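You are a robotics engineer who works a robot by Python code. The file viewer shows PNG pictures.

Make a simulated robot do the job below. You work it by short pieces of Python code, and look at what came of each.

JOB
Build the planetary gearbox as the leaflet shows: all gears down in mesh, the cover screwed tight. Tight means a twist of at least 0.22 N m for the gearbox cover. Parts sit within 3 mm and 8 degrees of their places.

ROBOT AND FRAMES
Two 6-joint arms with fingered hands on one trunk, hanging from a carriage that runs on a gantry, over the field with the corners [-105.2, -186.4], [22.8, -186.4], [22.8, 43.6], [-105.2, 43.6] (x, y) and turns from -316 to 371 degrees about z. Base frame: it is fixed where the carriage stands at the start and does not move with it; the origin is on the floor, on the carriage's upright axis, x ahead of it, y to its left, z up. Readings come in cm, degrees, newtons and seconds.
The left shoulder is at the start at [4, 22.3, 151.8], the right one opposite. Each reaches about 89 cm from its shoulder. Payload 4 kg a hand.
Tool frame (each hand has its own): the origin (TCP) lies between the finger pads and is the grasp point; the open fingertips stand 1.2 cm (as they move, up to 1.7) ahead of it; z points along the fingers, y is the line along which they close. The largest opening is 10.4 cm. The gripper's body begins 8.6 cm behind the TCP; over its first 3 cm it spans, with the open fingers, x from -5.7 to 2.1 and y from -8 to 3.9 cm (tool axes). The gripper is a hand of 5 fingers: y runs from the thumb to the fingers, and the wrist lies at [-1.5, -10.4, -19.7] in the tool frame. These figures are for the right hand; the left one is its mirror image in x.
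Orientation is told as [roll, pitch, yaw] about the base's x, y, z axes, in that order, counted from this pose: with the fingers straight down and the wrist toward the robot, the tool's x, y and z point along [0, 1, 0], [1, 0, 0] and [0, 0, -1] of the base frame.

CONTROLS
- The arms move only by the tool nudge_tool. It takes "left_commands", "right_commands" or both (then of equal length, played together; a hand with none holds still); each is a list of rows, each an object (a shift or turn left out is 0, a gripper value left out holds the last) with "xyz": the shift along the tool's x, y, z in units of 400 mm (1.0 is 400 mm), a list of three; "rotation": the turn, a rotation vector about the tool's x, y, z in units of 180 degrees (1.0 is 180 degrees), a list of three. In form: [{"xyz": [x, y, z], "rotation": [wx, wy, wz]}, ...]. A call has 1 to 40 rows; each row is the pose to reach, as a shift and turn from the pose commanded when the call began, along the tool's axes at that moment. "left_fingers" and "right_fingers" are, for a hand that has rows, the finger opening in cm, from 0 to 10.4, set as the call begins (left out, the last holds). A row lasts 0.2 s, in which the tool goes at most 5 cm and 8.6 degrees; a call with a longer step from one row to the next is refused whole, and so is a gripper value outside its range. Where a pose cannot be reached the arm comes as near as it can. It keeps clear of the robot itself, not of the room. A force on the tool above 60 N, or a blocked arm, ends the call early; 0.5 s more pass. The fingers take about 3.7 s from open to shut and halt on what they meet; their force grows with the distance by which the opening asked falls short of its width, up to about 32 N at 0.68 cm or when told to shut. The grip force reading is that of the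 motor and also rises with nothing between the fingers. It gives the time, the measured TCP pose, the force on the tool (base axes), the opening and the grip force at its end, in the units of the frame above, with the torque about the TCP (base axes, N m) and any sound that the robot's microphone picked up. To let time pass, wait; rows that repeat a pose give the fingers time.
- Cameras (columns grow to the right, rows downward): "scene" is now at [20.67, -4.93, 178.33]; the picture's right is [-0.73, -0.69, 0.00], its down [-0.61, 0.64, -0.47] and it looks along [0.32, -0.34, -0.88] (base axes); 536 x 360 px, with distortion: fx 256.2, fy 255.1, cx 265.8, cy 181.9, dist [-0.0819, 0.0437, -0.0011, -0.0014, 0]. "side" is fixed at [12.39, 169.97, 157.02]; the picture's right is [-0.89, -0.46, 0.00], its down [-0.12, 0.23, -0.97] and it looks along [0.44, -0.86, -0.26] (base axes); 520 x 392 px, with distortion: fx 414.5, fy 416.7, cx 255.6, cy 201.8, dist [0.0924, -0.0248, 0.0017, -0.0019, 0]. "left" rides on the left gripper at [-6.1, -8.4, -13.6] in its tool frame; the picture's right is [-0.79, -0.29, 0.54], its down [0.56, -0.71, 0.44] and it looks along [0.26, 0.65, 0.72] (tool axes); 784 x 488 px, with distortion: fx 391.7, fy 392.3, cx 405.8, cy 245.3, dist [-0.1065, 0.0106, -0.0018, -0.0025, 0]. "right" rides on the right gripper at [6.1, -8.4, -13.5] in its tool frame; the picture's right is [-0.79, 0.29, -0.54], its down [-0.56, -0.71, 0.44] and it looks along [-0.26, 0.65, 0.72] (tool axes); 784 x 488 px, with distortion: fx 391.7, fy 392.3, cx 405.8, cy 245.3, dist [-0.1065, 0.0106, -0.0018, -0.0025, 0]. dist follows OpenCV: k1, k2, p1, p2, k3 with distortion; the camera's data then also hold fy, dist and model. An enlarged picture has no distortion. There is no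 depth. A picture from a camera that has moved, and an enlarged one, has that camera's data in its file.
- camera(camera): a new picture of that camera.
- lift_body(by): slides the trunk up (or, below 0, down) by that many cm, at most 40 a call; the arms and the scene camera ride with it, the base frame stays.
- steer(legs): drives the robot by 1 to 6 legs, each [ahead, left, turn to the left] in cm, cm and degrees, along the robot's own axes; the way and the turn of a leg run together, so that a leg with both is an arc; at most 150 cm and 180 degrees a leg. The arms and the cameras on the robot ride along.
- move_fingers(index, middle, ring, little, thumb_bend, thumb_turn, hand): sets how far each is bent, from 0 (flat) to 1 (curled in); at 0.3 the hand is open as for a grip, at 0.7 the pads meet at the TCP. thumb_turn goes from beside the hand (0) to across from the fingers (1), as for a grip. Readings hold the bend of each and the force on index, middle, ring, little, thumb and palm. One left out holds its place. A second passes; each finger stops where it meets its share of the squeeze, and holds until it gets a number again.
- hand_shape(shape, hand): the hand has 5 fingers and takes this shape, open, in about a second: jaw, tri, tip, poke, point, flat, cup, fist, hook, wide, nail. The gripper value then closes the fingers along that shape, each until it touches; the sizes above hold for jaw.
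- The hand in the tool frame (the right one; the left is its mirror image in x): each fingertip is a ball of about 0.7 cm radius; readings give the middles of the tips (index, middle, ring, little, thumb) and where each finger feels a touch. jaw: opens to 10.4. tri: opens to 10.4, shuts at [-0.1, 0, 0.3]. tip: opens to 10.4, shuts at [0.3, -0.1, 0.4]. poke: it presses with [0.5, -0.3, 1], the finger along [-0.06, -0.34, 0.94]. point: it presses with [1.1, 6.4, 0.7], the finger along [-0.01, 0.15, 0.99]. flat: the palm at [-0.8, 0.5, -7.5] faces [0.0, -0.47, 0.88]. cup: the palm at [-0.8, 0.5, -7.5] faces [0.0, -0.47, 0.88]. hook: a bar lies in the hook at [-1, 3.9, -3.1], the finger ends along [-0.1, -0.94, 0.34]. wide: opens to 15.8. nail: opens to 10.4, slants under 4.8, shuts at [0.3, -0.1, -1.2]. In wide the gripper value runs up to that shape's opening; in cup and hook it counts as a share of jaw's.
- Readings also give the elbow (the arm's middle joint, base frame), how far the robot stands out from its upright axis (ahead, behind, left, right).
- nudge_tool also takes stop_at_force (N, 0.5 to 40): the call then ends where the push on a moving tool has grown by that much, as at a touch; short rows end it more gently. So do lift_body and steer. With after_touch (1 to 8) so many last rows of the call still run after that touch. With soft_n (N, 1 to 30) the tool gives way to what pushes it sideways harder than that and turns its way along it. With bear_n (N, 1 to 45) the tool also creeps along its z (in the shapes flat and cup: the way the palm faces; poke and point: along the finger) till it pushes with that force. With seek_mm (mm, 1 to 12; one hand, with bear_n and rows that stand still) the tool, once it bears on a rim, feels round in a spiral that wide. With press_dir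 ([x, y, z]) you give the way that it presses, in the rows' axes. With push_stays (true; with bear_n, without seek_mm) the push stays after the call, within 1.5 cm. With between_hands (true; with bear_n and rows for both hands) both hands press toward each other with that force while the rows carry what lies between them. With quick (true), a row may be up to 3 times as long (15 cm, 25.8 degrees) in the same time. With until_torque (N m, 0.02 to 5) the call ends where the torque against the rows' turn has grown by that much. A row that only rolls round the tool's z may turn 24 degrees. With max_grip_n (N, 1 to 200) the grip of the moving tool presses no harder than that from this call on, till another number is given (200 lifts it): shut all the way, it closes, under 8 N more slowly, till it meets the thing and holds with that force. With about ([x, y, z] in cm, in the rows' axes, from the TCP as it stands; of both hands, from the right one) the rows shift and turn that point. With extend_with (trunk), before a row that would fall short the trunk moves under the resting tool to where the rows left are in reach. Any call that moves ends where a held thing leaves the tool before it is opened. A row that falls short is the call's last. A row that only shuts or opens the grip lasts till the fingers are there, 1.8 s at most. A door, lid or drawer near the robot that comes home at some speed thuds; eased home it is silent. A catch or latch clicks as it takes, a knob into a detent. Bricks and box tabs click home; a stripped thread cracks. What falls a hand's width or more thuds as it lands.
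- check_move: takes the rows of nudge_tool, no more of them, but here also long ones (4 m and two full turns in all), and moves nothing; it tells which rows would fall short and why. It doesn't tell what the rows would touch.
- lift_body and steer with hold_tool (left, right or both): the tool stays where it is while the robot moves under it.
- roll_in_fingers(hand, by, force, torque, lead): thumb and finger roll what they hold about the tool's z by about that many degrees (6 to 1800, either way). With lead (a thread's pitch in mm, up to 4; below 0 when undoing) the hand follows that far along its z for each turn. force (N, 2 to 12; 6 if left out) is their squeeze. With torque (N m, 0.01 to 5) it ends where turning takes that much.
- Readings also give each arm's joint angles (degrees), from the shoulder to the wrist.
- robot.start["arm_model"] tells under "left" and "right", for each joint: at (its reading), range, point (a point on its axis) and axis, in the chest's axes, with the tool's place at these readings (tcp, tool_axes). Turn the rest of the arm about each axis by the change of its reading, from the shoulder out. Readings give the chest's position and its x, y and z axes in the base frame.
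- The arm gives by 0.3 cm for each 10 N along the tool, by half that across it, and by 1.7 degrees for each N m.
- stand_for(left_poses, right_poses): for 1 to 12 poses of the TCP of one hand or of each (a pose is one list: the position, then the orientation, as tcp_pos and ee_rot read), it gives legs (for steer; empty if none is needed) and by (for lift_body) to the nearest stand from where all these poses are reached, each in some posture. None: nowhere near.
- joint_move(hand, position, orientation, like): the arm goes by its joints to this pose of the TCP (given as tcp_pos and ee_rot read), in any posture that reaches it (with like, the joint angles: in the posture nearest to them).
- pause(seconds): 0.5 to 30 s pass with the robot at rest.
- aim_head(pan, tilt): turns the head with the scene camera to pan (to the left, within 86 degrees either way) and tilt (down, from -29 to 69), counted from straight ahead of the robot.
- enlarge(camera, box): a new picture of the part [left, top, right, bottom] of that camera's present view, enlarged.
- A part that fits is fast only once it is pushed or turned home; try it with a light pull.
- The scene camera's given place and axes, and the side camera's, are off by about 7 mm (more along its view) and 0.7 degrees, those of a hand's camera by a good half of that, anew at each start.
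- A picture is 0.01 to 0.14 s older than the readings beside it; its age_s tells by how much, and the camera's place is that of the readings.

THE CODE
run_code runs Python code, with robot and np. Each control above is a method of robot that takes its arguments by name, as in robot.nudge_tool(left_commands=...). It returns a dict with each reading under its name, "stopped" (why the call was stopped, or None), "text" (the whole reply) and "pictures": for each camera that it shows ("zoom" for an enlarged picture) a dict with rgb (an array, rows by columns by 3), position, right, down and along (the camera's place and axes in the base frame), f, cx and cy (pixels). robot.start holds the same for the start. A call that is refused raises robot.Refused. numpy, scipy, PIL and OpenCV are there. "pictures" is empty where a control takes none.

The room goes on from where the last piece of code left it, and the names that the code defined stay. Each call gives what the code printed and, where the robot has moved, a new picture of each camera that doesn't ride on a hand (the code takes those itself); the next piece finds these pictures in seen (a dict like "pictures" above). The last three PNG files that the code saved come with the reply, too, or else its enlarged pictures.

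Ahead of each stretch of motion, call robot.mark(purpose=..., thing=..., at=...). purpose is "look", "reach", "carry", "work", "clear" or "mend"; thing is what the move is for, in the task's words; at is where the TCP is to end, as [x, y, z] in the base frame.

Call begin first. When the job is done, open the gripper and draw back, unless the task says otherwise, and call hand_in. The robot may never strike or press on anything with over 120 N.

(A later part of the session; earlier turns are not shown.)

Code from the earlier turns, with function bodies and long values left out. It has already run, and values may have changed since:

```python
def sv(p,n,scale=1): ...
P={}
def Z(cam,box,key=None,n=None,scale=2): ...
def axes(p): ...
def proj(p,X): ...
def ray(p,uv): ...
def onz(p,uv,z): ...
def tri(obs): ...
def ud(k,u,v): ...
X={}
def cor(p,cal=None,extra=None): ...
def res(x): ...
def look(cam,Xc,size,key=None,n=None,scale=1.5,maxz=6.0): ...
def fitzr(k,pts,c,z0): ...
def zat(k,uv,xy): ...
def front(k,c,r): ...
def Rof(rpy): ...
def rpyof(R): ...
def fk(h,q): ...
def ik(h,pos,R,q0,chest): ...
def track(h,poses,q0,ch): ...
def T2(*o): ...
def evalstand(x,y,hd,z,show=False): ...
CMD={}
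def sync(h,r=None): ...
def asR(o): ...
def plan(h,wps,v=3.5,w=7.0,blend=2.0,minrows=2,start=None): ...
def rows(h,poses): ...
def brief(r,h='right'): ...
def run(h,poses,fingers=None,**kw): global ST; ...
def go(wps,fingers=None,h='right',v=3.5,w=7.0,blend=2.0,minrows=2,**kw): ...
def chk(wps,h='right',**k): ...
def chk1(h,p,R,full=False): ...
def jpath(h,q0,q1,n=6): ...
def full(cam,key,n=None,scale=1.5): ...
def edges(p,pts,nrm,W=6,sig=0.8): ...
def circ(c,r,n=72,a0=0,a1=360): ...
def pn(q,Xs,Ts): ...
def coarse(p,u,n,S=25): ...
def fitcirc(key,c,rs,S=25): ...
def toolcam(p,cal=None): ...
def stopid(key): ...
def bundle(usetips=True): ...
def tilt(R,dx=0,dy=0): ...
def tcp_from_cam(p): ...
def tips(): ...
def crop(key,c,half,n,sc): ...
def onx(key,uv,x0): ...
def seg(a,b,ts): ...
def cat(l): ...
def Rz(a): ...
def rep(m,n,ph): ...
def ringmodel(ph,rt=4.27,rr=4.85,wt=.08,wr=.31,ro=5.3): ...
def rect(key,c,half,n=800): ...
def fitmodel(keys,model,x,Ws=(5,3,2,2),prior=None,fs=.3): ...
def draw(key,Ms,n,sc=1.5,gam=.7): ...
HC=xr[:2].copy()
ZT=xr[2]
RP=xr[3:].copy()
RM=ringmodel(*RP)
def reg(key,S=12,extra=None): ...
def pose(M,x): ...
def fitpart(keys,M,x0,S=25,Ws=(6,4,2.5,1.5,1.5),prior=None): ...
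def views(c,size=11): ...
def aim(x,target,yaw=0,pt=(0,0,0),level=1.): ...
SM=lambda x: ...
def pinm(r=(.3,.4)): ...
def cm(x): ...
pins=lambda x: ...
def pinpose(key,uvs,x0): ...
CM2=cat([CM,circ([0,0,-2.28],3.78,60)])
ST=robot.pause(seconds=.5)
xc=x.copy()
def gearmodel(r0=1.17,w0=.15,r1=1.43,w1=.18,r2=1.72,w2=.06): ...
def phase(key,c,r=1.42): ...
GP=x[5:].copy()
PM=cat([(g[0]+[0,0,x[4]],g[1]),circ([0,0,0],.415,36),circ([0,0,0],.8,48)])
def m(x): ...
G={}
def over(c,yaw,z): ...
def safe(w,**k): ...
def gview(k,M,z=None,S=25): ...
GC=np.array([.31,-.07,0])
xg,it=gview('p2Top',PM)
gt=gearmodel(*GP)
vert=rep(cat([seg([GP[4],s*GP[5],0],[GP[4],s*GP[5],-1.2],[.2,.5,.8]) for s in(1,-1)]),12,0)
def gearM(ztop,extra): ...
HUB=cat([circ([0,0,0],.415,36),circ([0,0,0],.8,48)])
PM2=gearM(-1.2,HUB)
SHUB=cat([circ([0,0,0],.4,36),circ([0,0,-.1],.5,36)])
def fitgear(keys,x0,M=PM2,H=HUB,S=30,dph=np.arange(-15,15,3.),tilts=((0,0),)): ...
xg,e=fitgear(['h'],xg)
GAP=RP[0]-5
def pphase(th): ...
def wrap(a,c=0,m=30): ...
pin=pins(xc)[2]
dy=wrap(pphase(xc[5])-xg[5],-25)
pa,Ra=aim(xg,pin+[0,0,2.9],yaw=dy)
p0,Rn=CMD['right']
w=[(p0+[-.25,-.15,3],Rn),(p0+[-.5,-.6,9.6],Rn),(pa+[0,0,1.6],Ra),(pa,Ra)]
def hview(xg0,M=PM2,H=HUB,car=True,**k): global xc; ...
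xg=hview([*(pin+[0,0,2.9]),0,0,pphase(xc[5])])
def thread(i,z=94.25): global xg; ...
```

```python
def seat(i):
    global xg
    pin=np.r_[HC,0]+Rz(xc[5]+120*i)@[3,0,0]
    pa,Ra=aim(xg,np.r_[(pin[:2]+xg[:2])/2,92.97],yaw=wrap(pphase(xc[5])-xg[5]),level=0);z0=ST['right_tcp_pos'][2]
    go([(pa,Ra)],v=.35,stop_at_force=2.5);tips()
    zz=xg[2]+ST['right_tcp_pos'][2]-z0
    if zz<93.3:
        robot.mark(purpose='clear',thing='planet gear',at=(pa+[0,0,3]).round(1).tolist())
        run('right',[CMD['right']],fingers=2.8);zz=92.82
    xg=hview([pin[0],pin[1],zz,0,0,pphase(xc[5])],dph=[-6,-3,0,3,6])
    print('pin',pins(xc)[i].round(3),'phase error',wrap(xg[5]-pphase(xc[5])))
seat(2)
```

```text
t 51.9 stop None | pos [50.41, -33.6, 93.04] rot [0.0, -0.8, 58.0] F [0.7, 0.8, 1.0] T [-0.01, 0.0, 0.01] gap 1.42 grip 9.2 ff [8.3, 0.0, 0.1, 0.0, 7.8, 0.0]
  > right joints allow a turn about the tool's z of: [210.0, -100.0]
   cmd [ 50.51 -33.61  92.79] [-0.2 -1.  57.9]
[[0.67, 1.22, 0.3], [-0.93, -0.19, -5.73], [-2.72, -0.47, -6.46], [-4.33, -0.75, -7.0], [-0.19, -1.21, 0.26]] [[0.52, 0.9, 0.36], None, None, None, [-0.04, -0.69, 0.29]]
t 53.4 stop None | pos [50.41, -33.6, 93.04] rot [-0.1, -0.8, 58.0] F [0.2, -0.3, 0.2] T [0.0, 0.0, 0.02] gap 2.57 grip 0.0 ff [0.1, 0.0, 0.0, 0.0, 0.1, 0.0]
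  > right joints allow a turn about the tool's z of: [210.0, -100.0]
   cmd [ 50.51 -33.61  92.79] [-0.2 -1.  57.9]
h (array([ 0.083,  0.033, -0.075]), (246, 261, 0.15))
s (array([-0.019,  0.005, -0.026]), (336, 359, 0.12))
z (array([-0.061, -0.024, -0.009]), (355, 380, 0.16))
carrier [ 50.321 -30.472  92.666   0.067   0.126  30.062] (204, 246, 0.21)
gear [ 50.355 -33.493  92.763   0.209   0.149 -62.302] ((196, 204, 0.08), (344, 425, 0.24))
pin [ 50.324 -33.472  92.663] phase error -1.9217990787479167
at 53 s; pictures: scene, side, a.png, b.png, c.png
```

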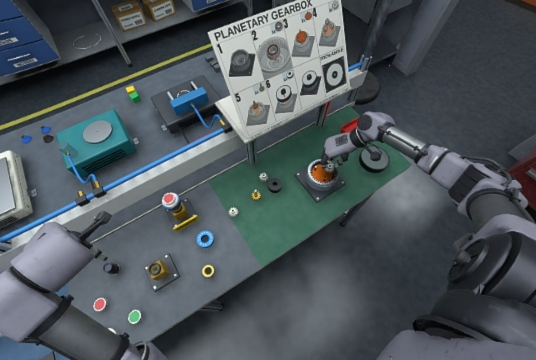

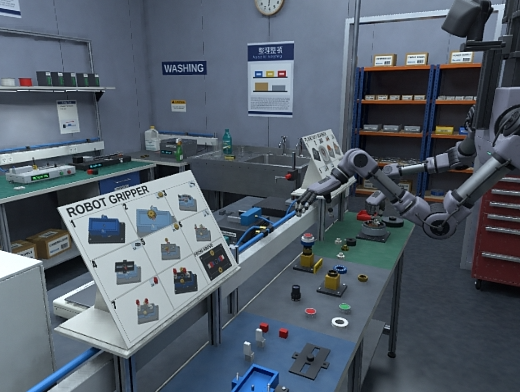

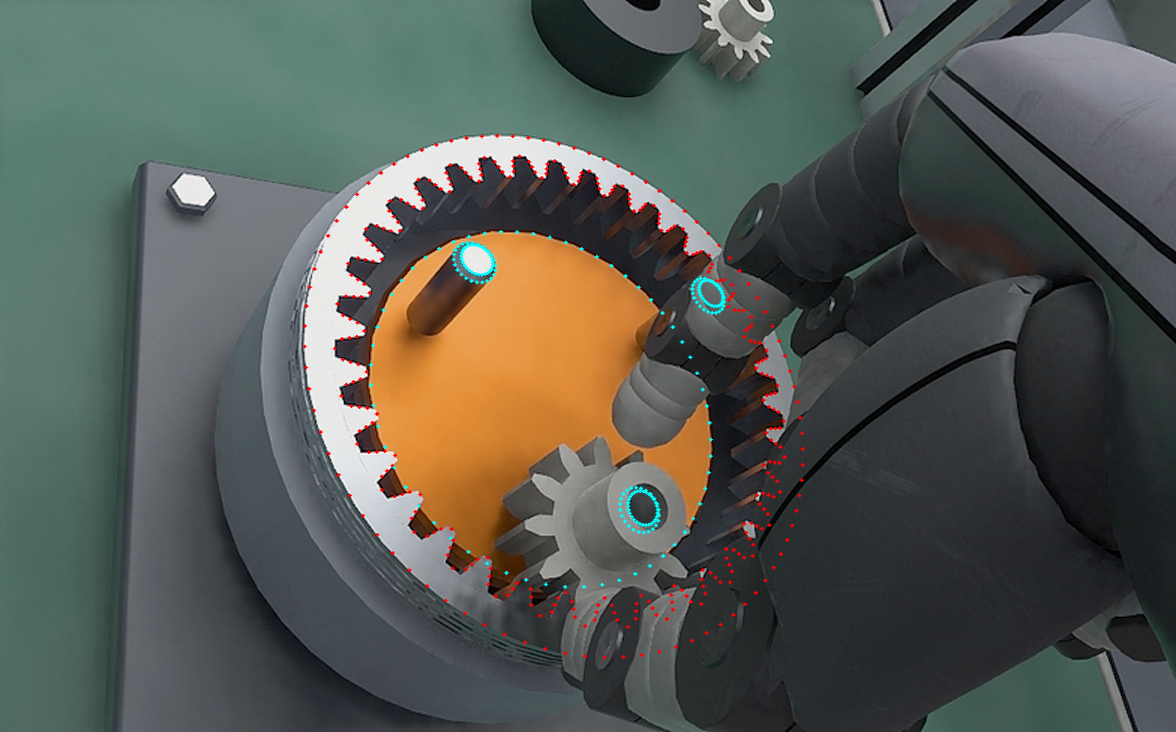

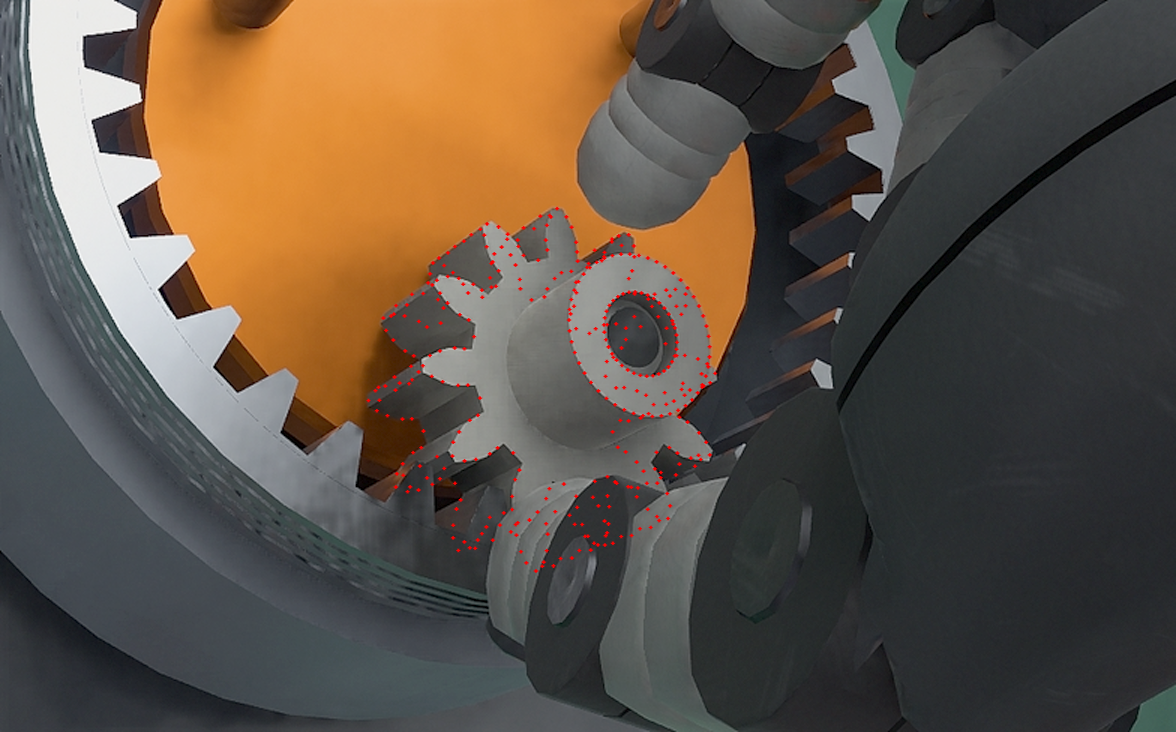

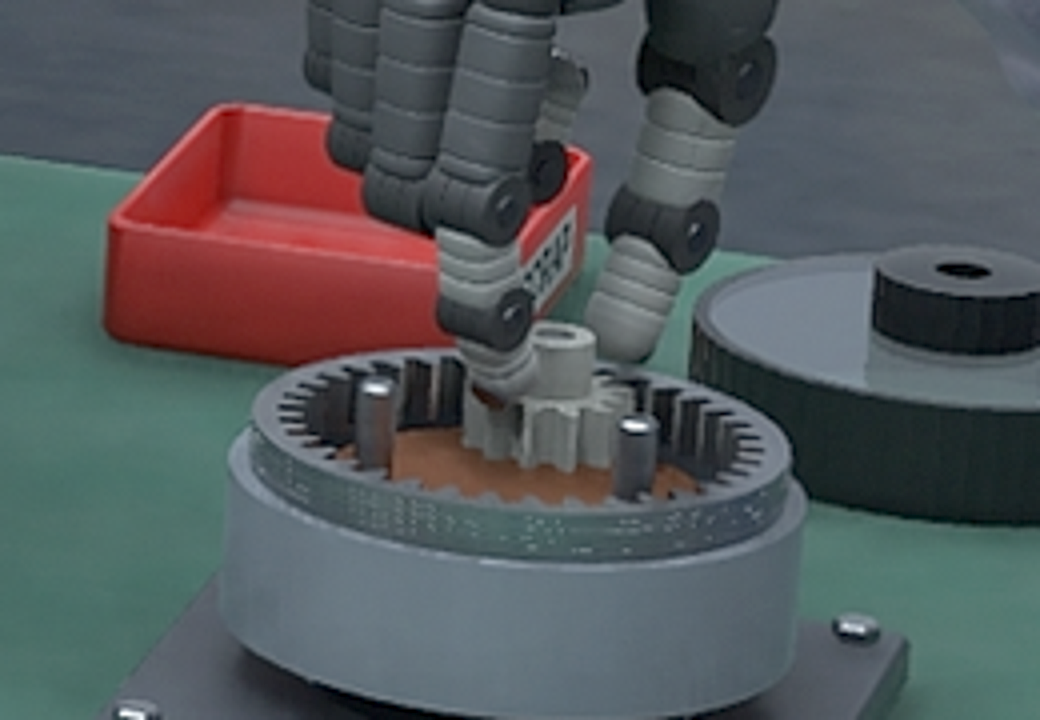

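```python
PL={2:xg.copy()}
def intool(x): t,R=tcp_from_cam(P['h']);return (x[:3]-t)@R
def pick(k,yaw,thing='planet gear',zover=96.0):
    global xg,it
    p0,Rn=CMD['right'];c=X[k].copy()
    look('scene',c,5,'z');x2,e=fitmodel(['z'],lambda x:pose(PM,[x[0],x[1],c[2],0,0,x[2]]),G[k],Ws=(3,2,1.5,1.5));print('scene',x2.round(2),e)
    assert e[0]>130
    w=[(np.r_[p0[:2],zover],Rn),over(c,yaw,zover-1),over(c,yaw,89.2)]
    safe(w,v=3.2,blend=2.2)
    robot.mark(purpose='reach',thing=thing,at=over(c,yaw,87.4)[0].round(1).tolist())
    go(w,v=3.2,blend=2.2)
    look('right',c-[0,0,.6],7,'h');xg,e=fitgear(['h'],[*c,0,0,G[k][2]],dph=[0]);it=intool(xg);print(xg.round(2),e,it.round(2));draw('h',[pose(PM2,xg)[0]],'a')
    assert e[1][0]>150 and not ST['stopped']
    p0,Rn=CMD['right'];go([(p0+Rn@(it-GC+[0,0,.06]),Rn)],v=.6,stop_at_force=3)
    look('right',c-[0,0,.6],7,'h');xg,e=fitgear(['h'],xg,dph=[0]);it=intool(xg);print(xg.round(2),e,it.round(2));draw('h',[pose(PM2,xg)[0]],'a')
    assert e[1][0]>150
    p0,Rn=CMD['right'];d=it-GC+[0,0,.04]
    if abs(d[2])<.11 and np.linalg.norm(d[:2])<.18: d=0*d
    run('right',[(p0+Rn@d*.8,Rn)]*6,fingers=0,max_grip_n=9);tips()
    look('right',c-[0,0,.6],7,'h');xg,e=fitgear(['h'],xg);it=intool(xg);print(xg.round(2),e,it.round(2));draw('h',[pose(PM2,xg)[0]],'a')
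pick('p1Top',37)
look('side',X['p1Top']+[0,0,10],35,'s','b',2)
```

```text
scene [ 62.75 -13.09  -9.73] (180, 188, 0.15)
t 56.5 stop None | pos [62.84, -13.05, 89.37] rot [0.2, -0.1, 37.3] F [0.1, -0.4, 0.2] T [-0.01, 0.02, 0.02] gap 2.57 grip 0.1 ff [0.0, 0.1, 0.0, 0.0, 0.1, 0.0]
  > right joints allow a turn about the tool's z of: [140.0, -50.0]
   cmd [ 63.05 -13.27  89.2 ] [ 0.  0. 37.]
[ 62.81 -13.17  87.59   0.06   0.12  -9.57] ((221, 229, 0.09), (220, 229, 0.08)) [-0.02 -0.15  1.9 ]
t 58.0 stop None | pos [63.07, -13.46, 87.33] rot [0.2, -0.1, 37.3] F [0.0, 0.2, 0.4] T [-0.02, 0.01, 0.01] gap 2.57 grip 0.1 ff [0.1, 0.1, 0.0, 0.0, 0.0, 0.1]
  > right joints allow a turn about the tool's z of: [130.0, -40.0]
   cmd [ 63.18 -13.58  87.24] [ 0.  0. 37.]
[ 62.8  -13.14  87.43   0.08   0.03  -9.57] ((224, 236, 0.09), (222, 236, 0.09)) [ 0.36 -0.02 -0.11]
t 60.2 stop None | pos [63.08, -13.48, 87.33] rot [0.2, -0.1, 37.3] F [0.8, 0.1, 0.0] T [0.0, 0.02, 0.01] gap 1.18 grip 9.3 ff [7.8, 0.0, 0.0, 0.0, 8.0, 0.0]
  > right joints allow a turn about the tool's z of: [130.0, -40.0]
   cmd [ 63.18 -13.58  87.24] [ 0.  0. 37.]
[[0.71, 1.3, 0.47], [-1.03, -0.29, -5.79], [-2.7, -0.43, -6.45], [-4.22, -0.82, -7.04], [-0.23, -1.62, 0.29]] [[0.95, 1.42, 1.21], None, None, None, [-0.1, -1.76, 1.09]]
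[ 62.74 -13.37  87.45   0.26   0.31  -4.7 ] ((202, 211, 0.09), (201, 211, 0.09)) [ 0.25 -0.2  -0.13]
at 60 s; pictures: scene, side, a.png, b.png
```

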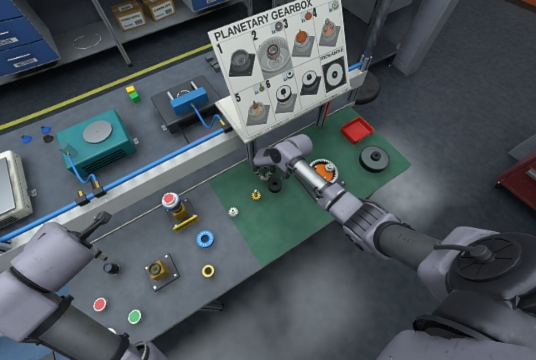

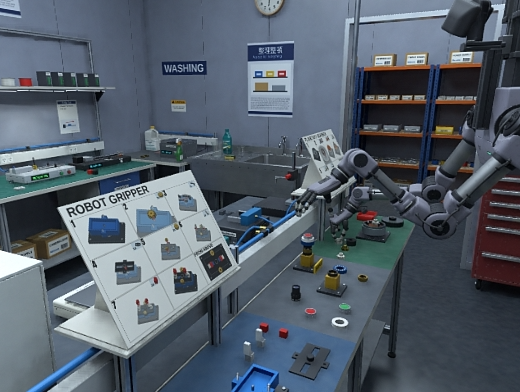

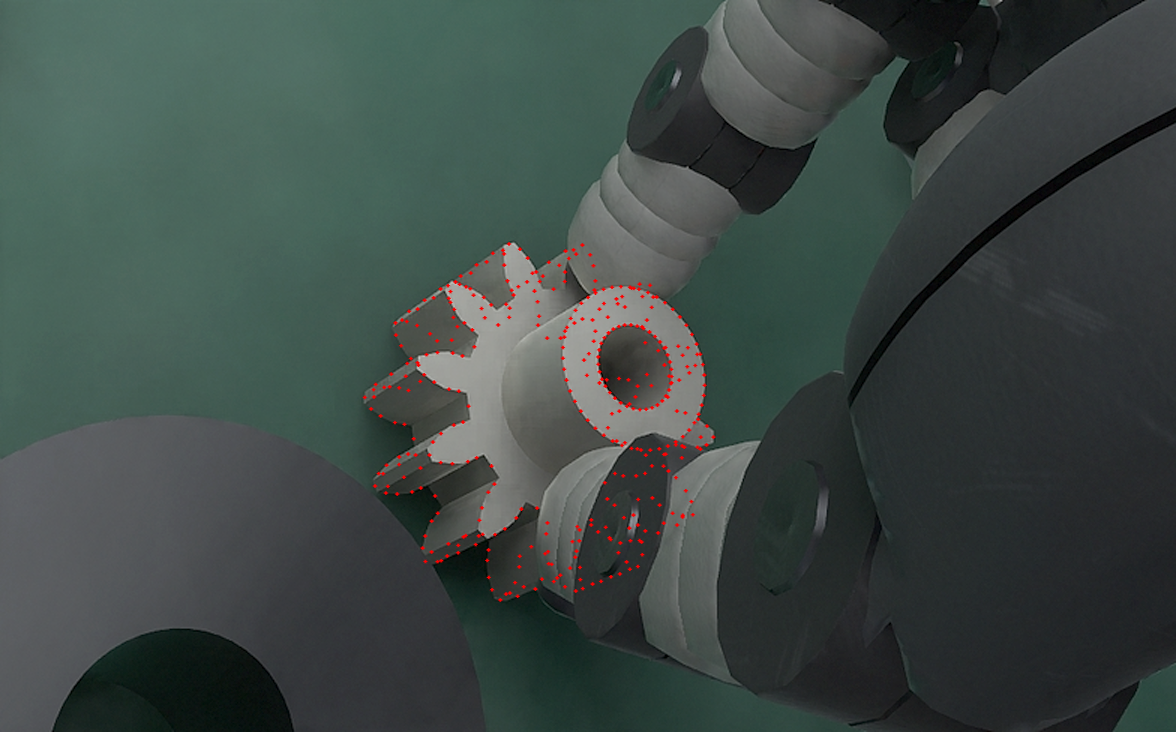

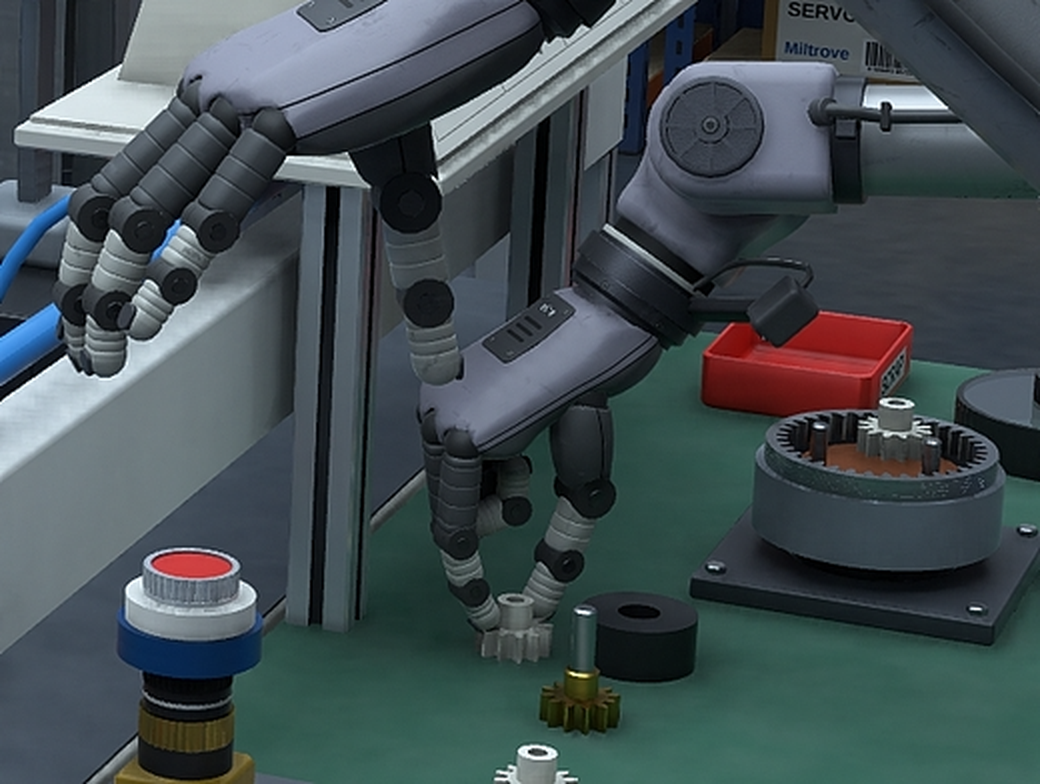

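```python
p0,Rn=CMD['right']
robot.mark(purpose='mend',thing='planet gear',at=(p0+[0,0,.2]).round(1).tolist())
run('right',[(p0,Rn)],fingers=2.0);tips()
c=X['p1Top']
look('right',c-[0,0,.6],7,'h');xg,e=fitgear(['h'],xg,dph=[-6,-3,0,3]);it=intool(xg);print(xg.round(2),e,it.round(2))
run('right',[(p0+Rn@(it-GC-[0,0,.06]),Rn)])
look('right',c-[0,0,.6],7,'h');xg,e=fitgear(['h'],xg,dph=[0]);it=intool(xg);print(xg.round(2),e,it.round(2));draw('h',[pose(PM2,xg)[0]],'a')
if -.02<it[2]<.17:
    run('right',[CMD['right']]*4,fingers=0,max_grip_n=9);tips()
    look('right',c-[0,0,.6],7,'h');xg,e=fitgear(['h'],xg);it=intool(xg);print(xg.round(2),e,it.round(2));draw('h',[pose(PM2,xg)[0]],'a')
```

```text
t 61.2 stop None | pos [63.08, -13.48, 87.34] rot [0.2, -0.1, 37.3] F [-0.9, 0.0, -0.3] T [0.01, 0.01, 0.01] gap 1.95 grip 0.1 ff [0.1, 0.0, 0.0, 0.1, 0.1, 0.1]
  > right joints allow a turn about the tool's z of: [130.0, -40.0]
   cmd [ 63.18 -13.58  87.24] [ 0.  0. 37.]
[[0.64, 1.73, 0.33], [-0.98, -0.43, -4.75], [-2.65, -0.68, -5.62], [-4.11, -1.02, -6.17], [0.02, -1.81, 0.28]] None
[ 62.72 -13.27  87.43   0.07   0.02  -7.25] ((214, 227, 0.1), (210, 224, 0.1)) [ 0.34 -0.15 -0.1 ]
t 61.8 stop None | pos [62.83, -13.39, 87.43] rot [0.1, -0.1, 37.3] F [0.3, 0.0, 0.2] T [-0.01, -0.04, 0.02] gap 1.95 grip 0.1 ff [0.1, 0.0, 0.0, 0.0, 0.1, 0.1]
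  > right joints allow a turn about the tool's z of: [130.0, -40.0]
   cmd [ 63.1  -13.61  87.4 ] [ 0.  0. 37.]
[ 62.72 -13.33  87.47   0.14   0.01  -7.21] ((217, 226, 0.08), (216, 226, 0.09)) [ 0.25 -0.11  0.01]
t 63.5 stop None | pos [62.94, -13.55, 87.52] rot [0.1, -0.1, 37.3] F [0.1, 0.5, 0.6] T [0.02, -0.05, -0.01] gap 1.08 grip 8.5 ff [7.9, 0.0, 0.0, 0.0, 8.0, 0.1]
  > right joints allow a turn about the tool's z of: [130.0, -40.0]
   cmd [ 63.1  -13.61  87.4 ] [ 0.  0. 37.]
[[0.59, 1.08, 0.38], [-1.01, -0.33, -5.68], [-2.7, -0.58, -6.3], [-4.23, -0.96, -6.94], [-0.08, -1.29, 0.21]] [[0.39, 0.68, 0.48], None, None, None, [0.02, -0.78, 0.31]]
[ 62.7  -13.19  87.56  -1.62   0.55  -7.16] ((186, 196, 0.11), (185, 194, 0.11)) [ 0.21 -0.02 -0.06]
at 64 s; pictures: scene, side, a.png
```

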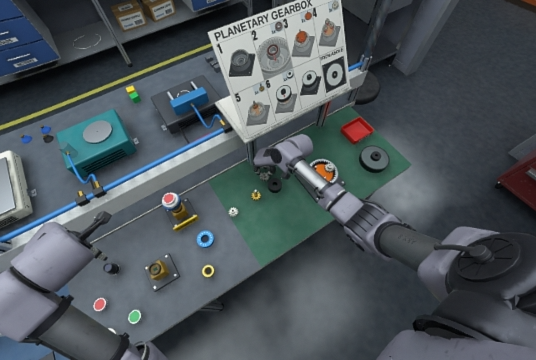

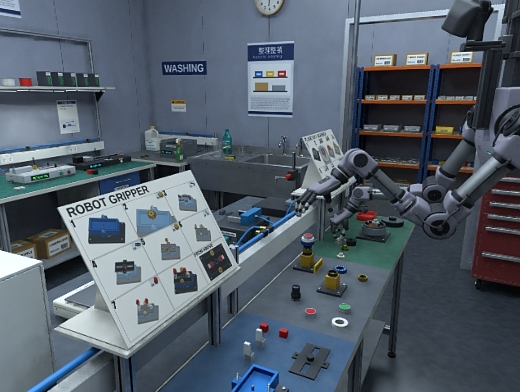

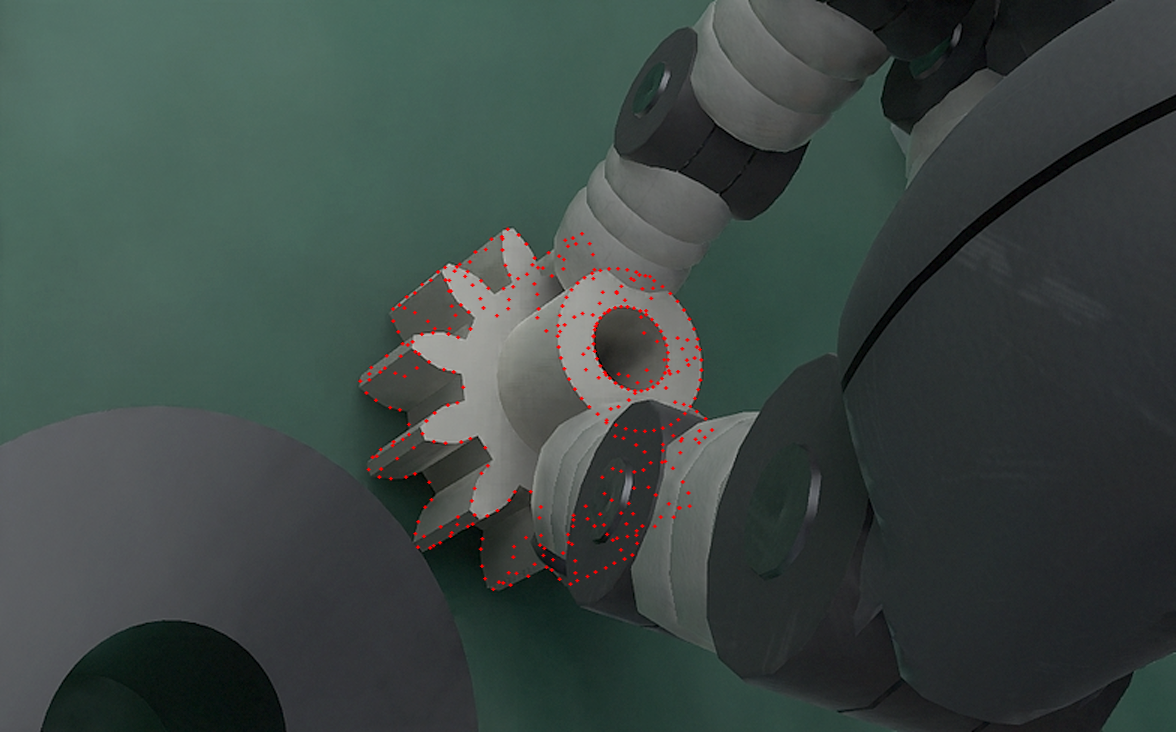

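```python
def carry(i,dy0=0,zover=97.0):
    global xg
    pin=pins(xc)[i];dy=wrap(pphase(xc[5])-xg[5],dy0);print(pin,dy)
    xg[:3]=CMD['right'][0]+CMD['right'][1]@it
    pa,Ra=aim(xg,pin+[0,0,2.95],yaw=dy);p0,Rn=CMD['right'];d=(pa-p0)[:2];d/=np.linalg.norm(d)
    w=[(p0+[0,0,4],Rn),(np.r_[p0[:2]+2.5*d,zover],Rn),(np.r_[pa[:2],zover],Ra),(pa,Ra)]
    safe(w,v=2.8,blend=2.5)
    robot.mark(purpose='carry',thing='planet gear',at=(pa-[0,0,2.7]).round(1).tolist())
    go(w,v=2.8,blend=2.5);tips()
    xg=hview([*(pin+[0,0,2.95]),0,0,pphase(xc[5])]);print('pin',pins(xc)[i].round(3),'phase error',wrap(xg[5]-pphase(xc[5])))
carry(0)
```

```text
[ 52.91704896 -28.96884079  92.66240339] 6.775176200525607
t 66.5 stop None | pos [52.9, -29.05, 95.71] rot [0.8, -1.3, 44.1] F [0.8, 0.6, -0.4] T [0.01, 0.02, -0.01] gap 0.96 grip 9.0 ff [8.1, 0.0, 0.1, 0.1, 8.1, 0.1]
  > right joints allow a turn about the tool's z of: [170.0, -90.0]
   cmd [ 53.08 -29.11  95.55] [ 1.  -1.4 43.8]
[[0.59, 1.08, 0.38], [-0.98, -0.32, -5.74], [-2.65, -0.41, -6.61], [-4.24, -0.71, -7.17], [-0.03, -1.36, 0.24]] [[0.53, 0.69, 0.41], None, None, None, [0.25, -0.85, 0.29]]
h (array([ 0.08 ,  0.026, -0.063]), (219, 284, 0.26))
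s (array([-0.02 ,  0.005, -0.026]), (307, 333, 0.12))
z (array([-0.05 , -0.013, -0.011]), (329, 362, 0.16))
carrier [ 50.305 -30.481  92.708   0.184   0.208  30.176] (203, 253, 0.2)
gear [ 52.652 -28.777  95.663   0.354  -0.354 -63.489] ((173, 184, 0.12), (312, 391, 0.2))
pin [ 52.899 -28.973  92.704] phase error -2.880564238503297
at 66 s; pictures: scene, side, a.png, b.png, c.png
```

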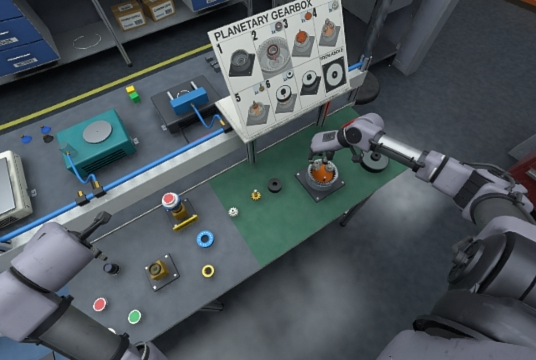

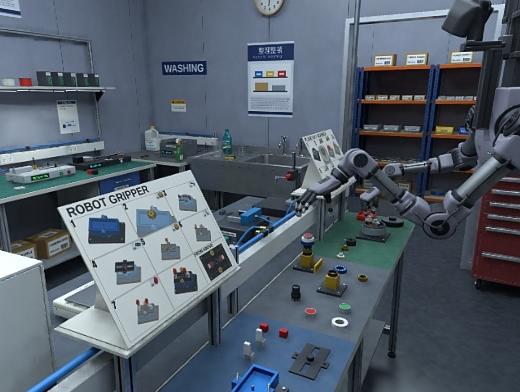

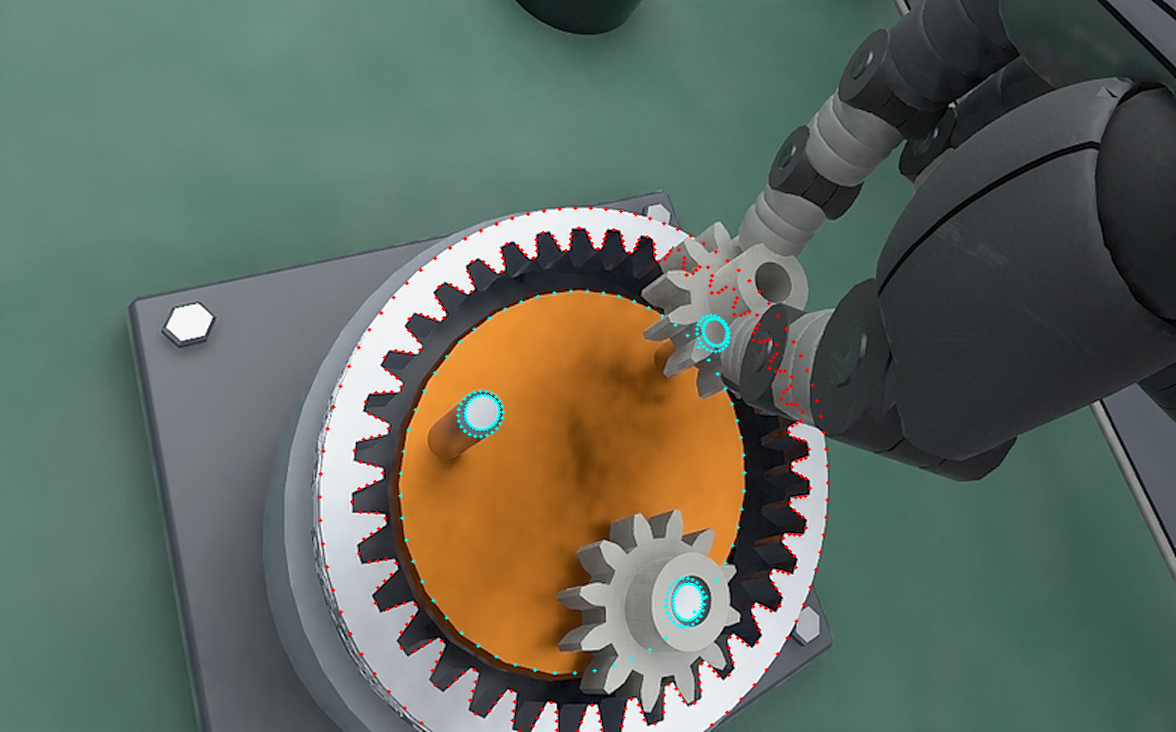

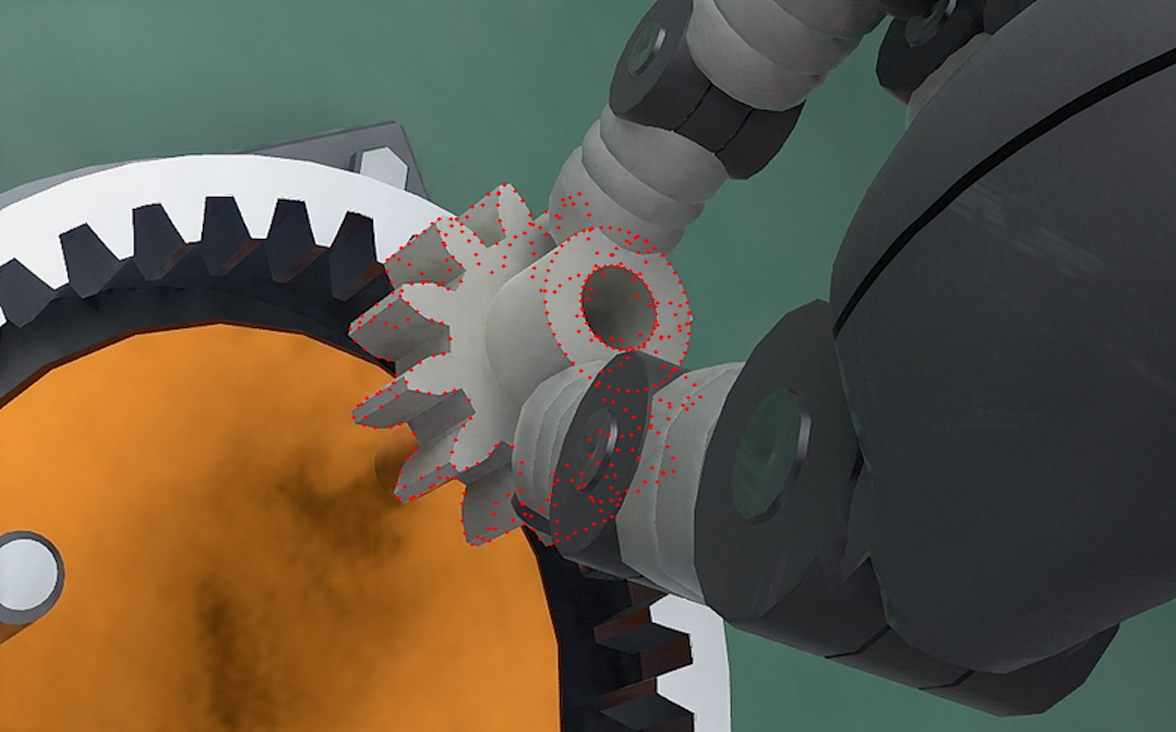

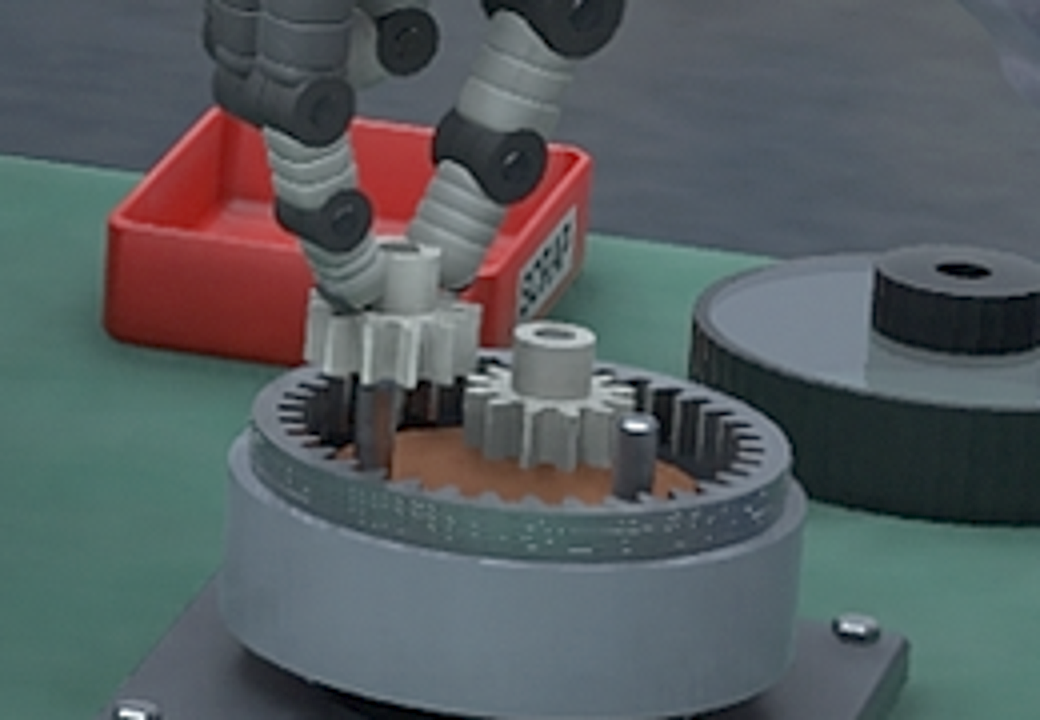

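```python
thread(0)
```

```text
t 68.5 stop None | pos [53.22, -29.35, 94.17] rot [0.8, -0.9, 46.8] F [0.1, -0.6, -0.1] T [0.02, -0.04, -0.04] gap 0.96 grip 8.5 ff [8.5, 0.0, 0.0, 0.0, 7.9, 0.0]
  > right joints allow a turn about the tool's z of: [190.0, -110.0]
   cmd [ 53.34 -29.28  94.13] [ 0.9 -0.9 46.6]
[[0.59, 1.08, 0.38], [-0.98, -0.32, -5.74], [-2.65, -0.41, -6.61], [-4.24, -0.71, -7.17], [-0.03, -1.36, 0.24]] [[0.59, 0.71, 0.32], None, None, None, [0.25, -0.76, 0.28]]
h (array([-0.012,  0.036, -0.   ]), (281, 303, 0.19))
s (array([-0.018,  0.005, -0.025]), (317, 331, 0.13))
z (array([-0.045, -0.017, -0.007]), (336, 362, 0.14))
carrier [ 50.315 -30.486  92.7     0.185   0.177  27.877] (204, 239, 0.23)
gear [ 52.971 -29.135  94.144   0.946   0.096 -61.433] ((182, 189, 0.11), (340, 415, 0.23))
pin [ 52.967 -29.083  92.696] phase error -5.422546085769355
at 69 s; pictures: scene, side, a.png, b.png, c.png
```

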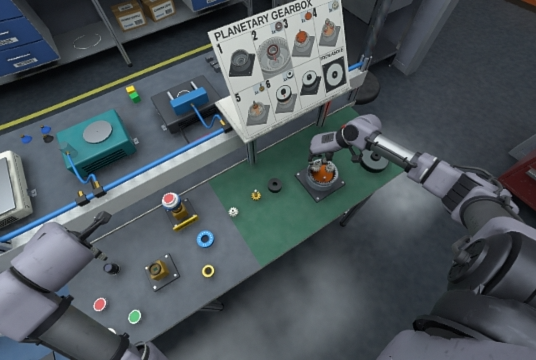

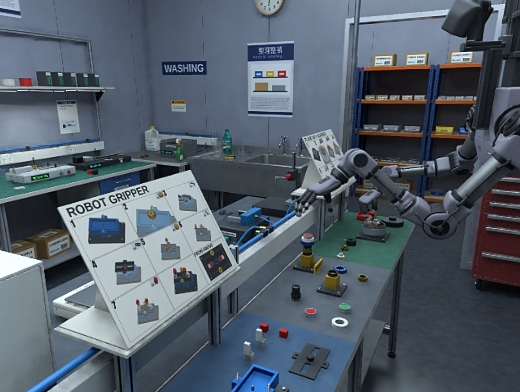

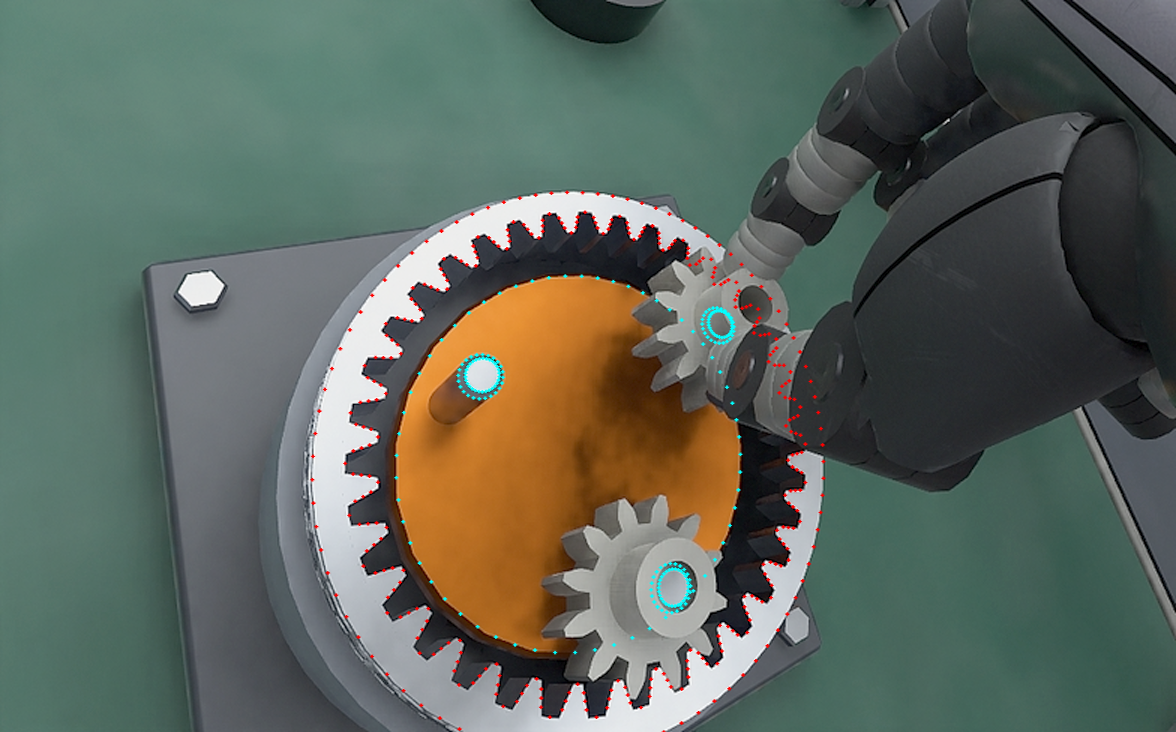

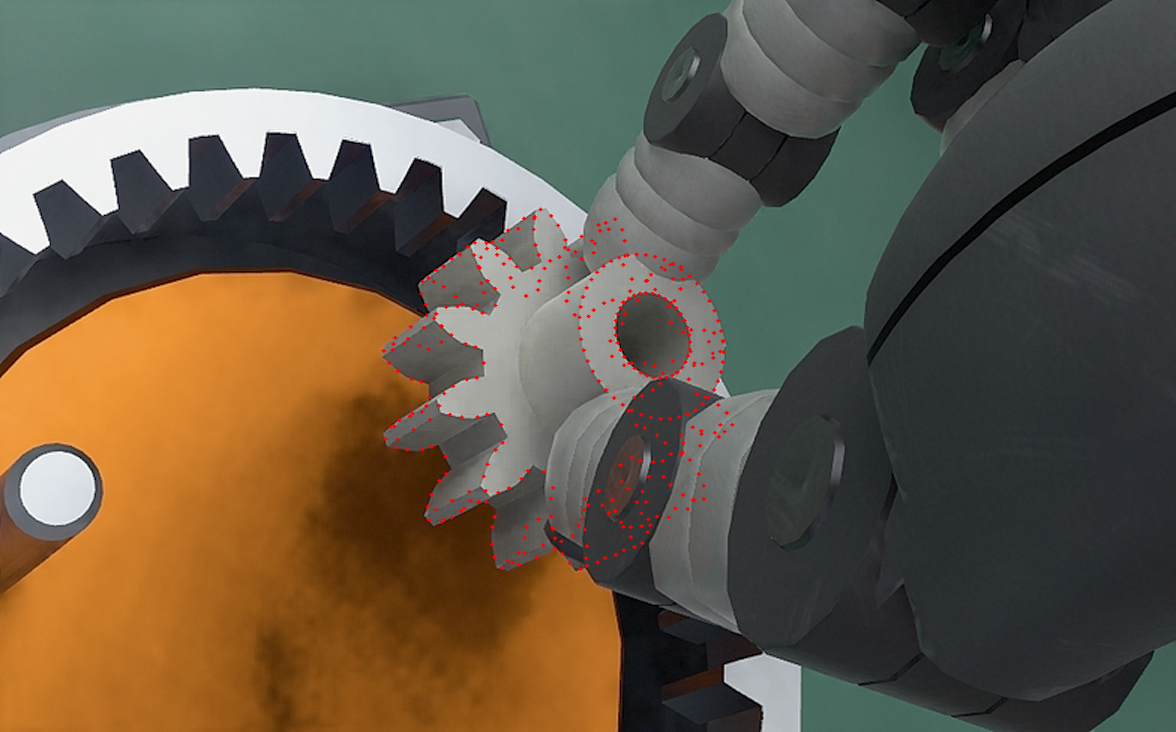

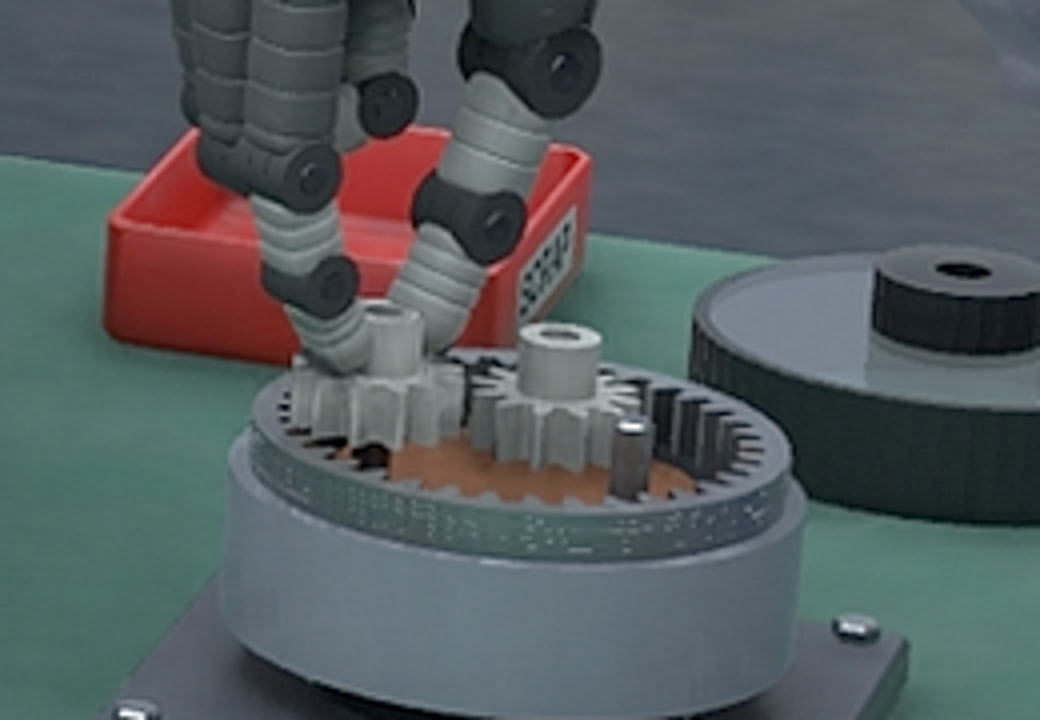

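```python
def perr(x):
    b=pose((np.array([[0,0,-2.4]]),np.eye(3)[:1]),x)[0][0];th=np.degrees(np.arctan2(b[1]-HC[1],b[0]-HC[0]));return wrap(x[5]-pphase(th))
def twist():
    global xg
    e=perr(xg);print('phase error',e)
    if abs(e)>1.8:
        pa,Ra=aim(xg,xg[:3],yaw=-e,level=0);go([(pa,Ra)],w=5)
        xg=hview(xg-[0,0,0,0,0,e],dph=[-3,0,3]);print('phase error',perr(xg))
def seat(i):
    global xg
    pa,Ra=aim(xg,np.r_[xg[:2],92.92],yaw=0,level=0);z0=ST['right_tcp_pos'][2]
    go([(pa,Ra)],v=.35,stop_at_force=2.5);tips()
    zz=xg[2]+ST['right_tcp_pos'][2]-z0
    xg=hview([xg[0],xg[1],zz,0,0,xg[5]],dph=[-3,0,3])
    if xg[2]<93.3 and np.hypot(*xg[3:5])<4:
        robot.mark(purpose='clear',thing='planet gear',at=(pa+[0,0,3]).round(1).tolist())
        run('right',[CMD['right']],fingers=2.5)
        xg=hview([xg[0],xg[1],92.78,0,0,xg[5]],dph=[-6,-3,0,3,6])
    print('pin',pins(xc)[i].round(3),'phase error',perr(xg))
twist()
if abs(perr(xg))<2.2: seat(0)
```

```text
phase error -7.817881098665261
t 69.7 stop None | pos [53.29, -29.24, 94.19] rot [1.2, -1.0, 54.5] F [-0.1, 0.4, 0.2] T [-0.01, 0.0, -0.01] gap 0.99 grip 9.0 ff [8.1, 0.0, 0.0, 0.0, 8.2, 0.1]
  > right joints allow a turn about the tool's z of: [200.0, -110.0]
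   cmd [ 53.36 -29.23  94.13] [ 0.9 -0.9 54.5]
h (array([ 0.148, -0.038,  0.053]), (285, 306, 0.15))
s (array([-0.017,  0.005, -0.026]), (304, 322, 0.12))
z (array([-0.06 , -0.026, -0.007]), (337, 357, 0.15))
carrier [ 50.344 -30.468  92.692   0.155   0.162  27.676] (207, 248, 0.2)
gear [ 53.114 -29.105  94.118   1.035   2.702 -52.13 ] ((182, 192, 0.1), (329, 400, 0.23))
phase error 2.046833110478353
t 71.2 stop None | pos [53.21, -29.27, 93.13] rot [1.2, -0.9, 54.4] F [-0.3, -0.6, -0.2] T [0.0, 0.0, 0.0] gap 1.0 grip 9.1 ff [8.2, 0.0, 0.1, 0.0, 8.2, 0.0]
  > right joints allow a turn about the tool's z of: [230.0, -80.0]
   cmd [ 53.36 -29.23  92.94] [ 0.9 -0.9 54.5]
[[0.59, 1.08, 0.38], [-0.98, -0.32, -5.74], [-2.65, -0.41, -6.61], [-4.24, -0.71, -7.17], [-0.03, -1.36, 0.24]] [[0.5, 0.63, 0.43], None, None, None, [0.27, -0.8, 0.3]]
h (array([ 0.205, -0.011,  0.008]), (300, 310, 0.16))
s (array([-0.02 ,  0.005, -0.027]), (294, 318, 0.13))
z (array([-0.054, -0.024, -0.006]), (341, 362, 0.16))
carrier [ 50.318 -30.484  92.662   0.228   0.228  26.554] (197, 226, 0.19)
gear [ 52.991 -29.142  93.047  -0.085   0.16  -52.202] ((172, 179, 0.09), (342, 404, 0.23))
t 72.8 stop None | pos [53.22, -29.27, 93.15] rot [1.2, -0.9, 54.4] F [0.2, 0.8, -0.3] T [-0.03, 0.0, -0.01] gap 2.43 grip 0.0 ff [0.0, 0.0, 0.0, 0.1, 0.0, 0.0]
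  > right joints allow a turn about the tool's z of: [230.0, -80.0]
   cmd [ 53.36 -29.23  92.94] [ 0.9 -0.9 54.5]
h (array([ 0.211, -0.01 ,  0.029]), (300, 322, 0.14))
s (array([-0.019,  0.005, -0.027]), (286, 306, 0.12))
z (array([-0.056, -0.021, -0.009]), (343, 362, 0.18))
carrier [ 50.319 -30.479  92.678   0.033   0.218  26.602] (217, 250, 0.18)
gear [ 53.015 -29.121  92.78    0.038   0.146 -54.682] ((209, 218, 0.09), (396, 452, 0.2))
pin [ 53.002 -29.136  92.669] phase error -2.6001727624363724
at 73 s; pictures: scene, side, a.png, b.png, c.png
```

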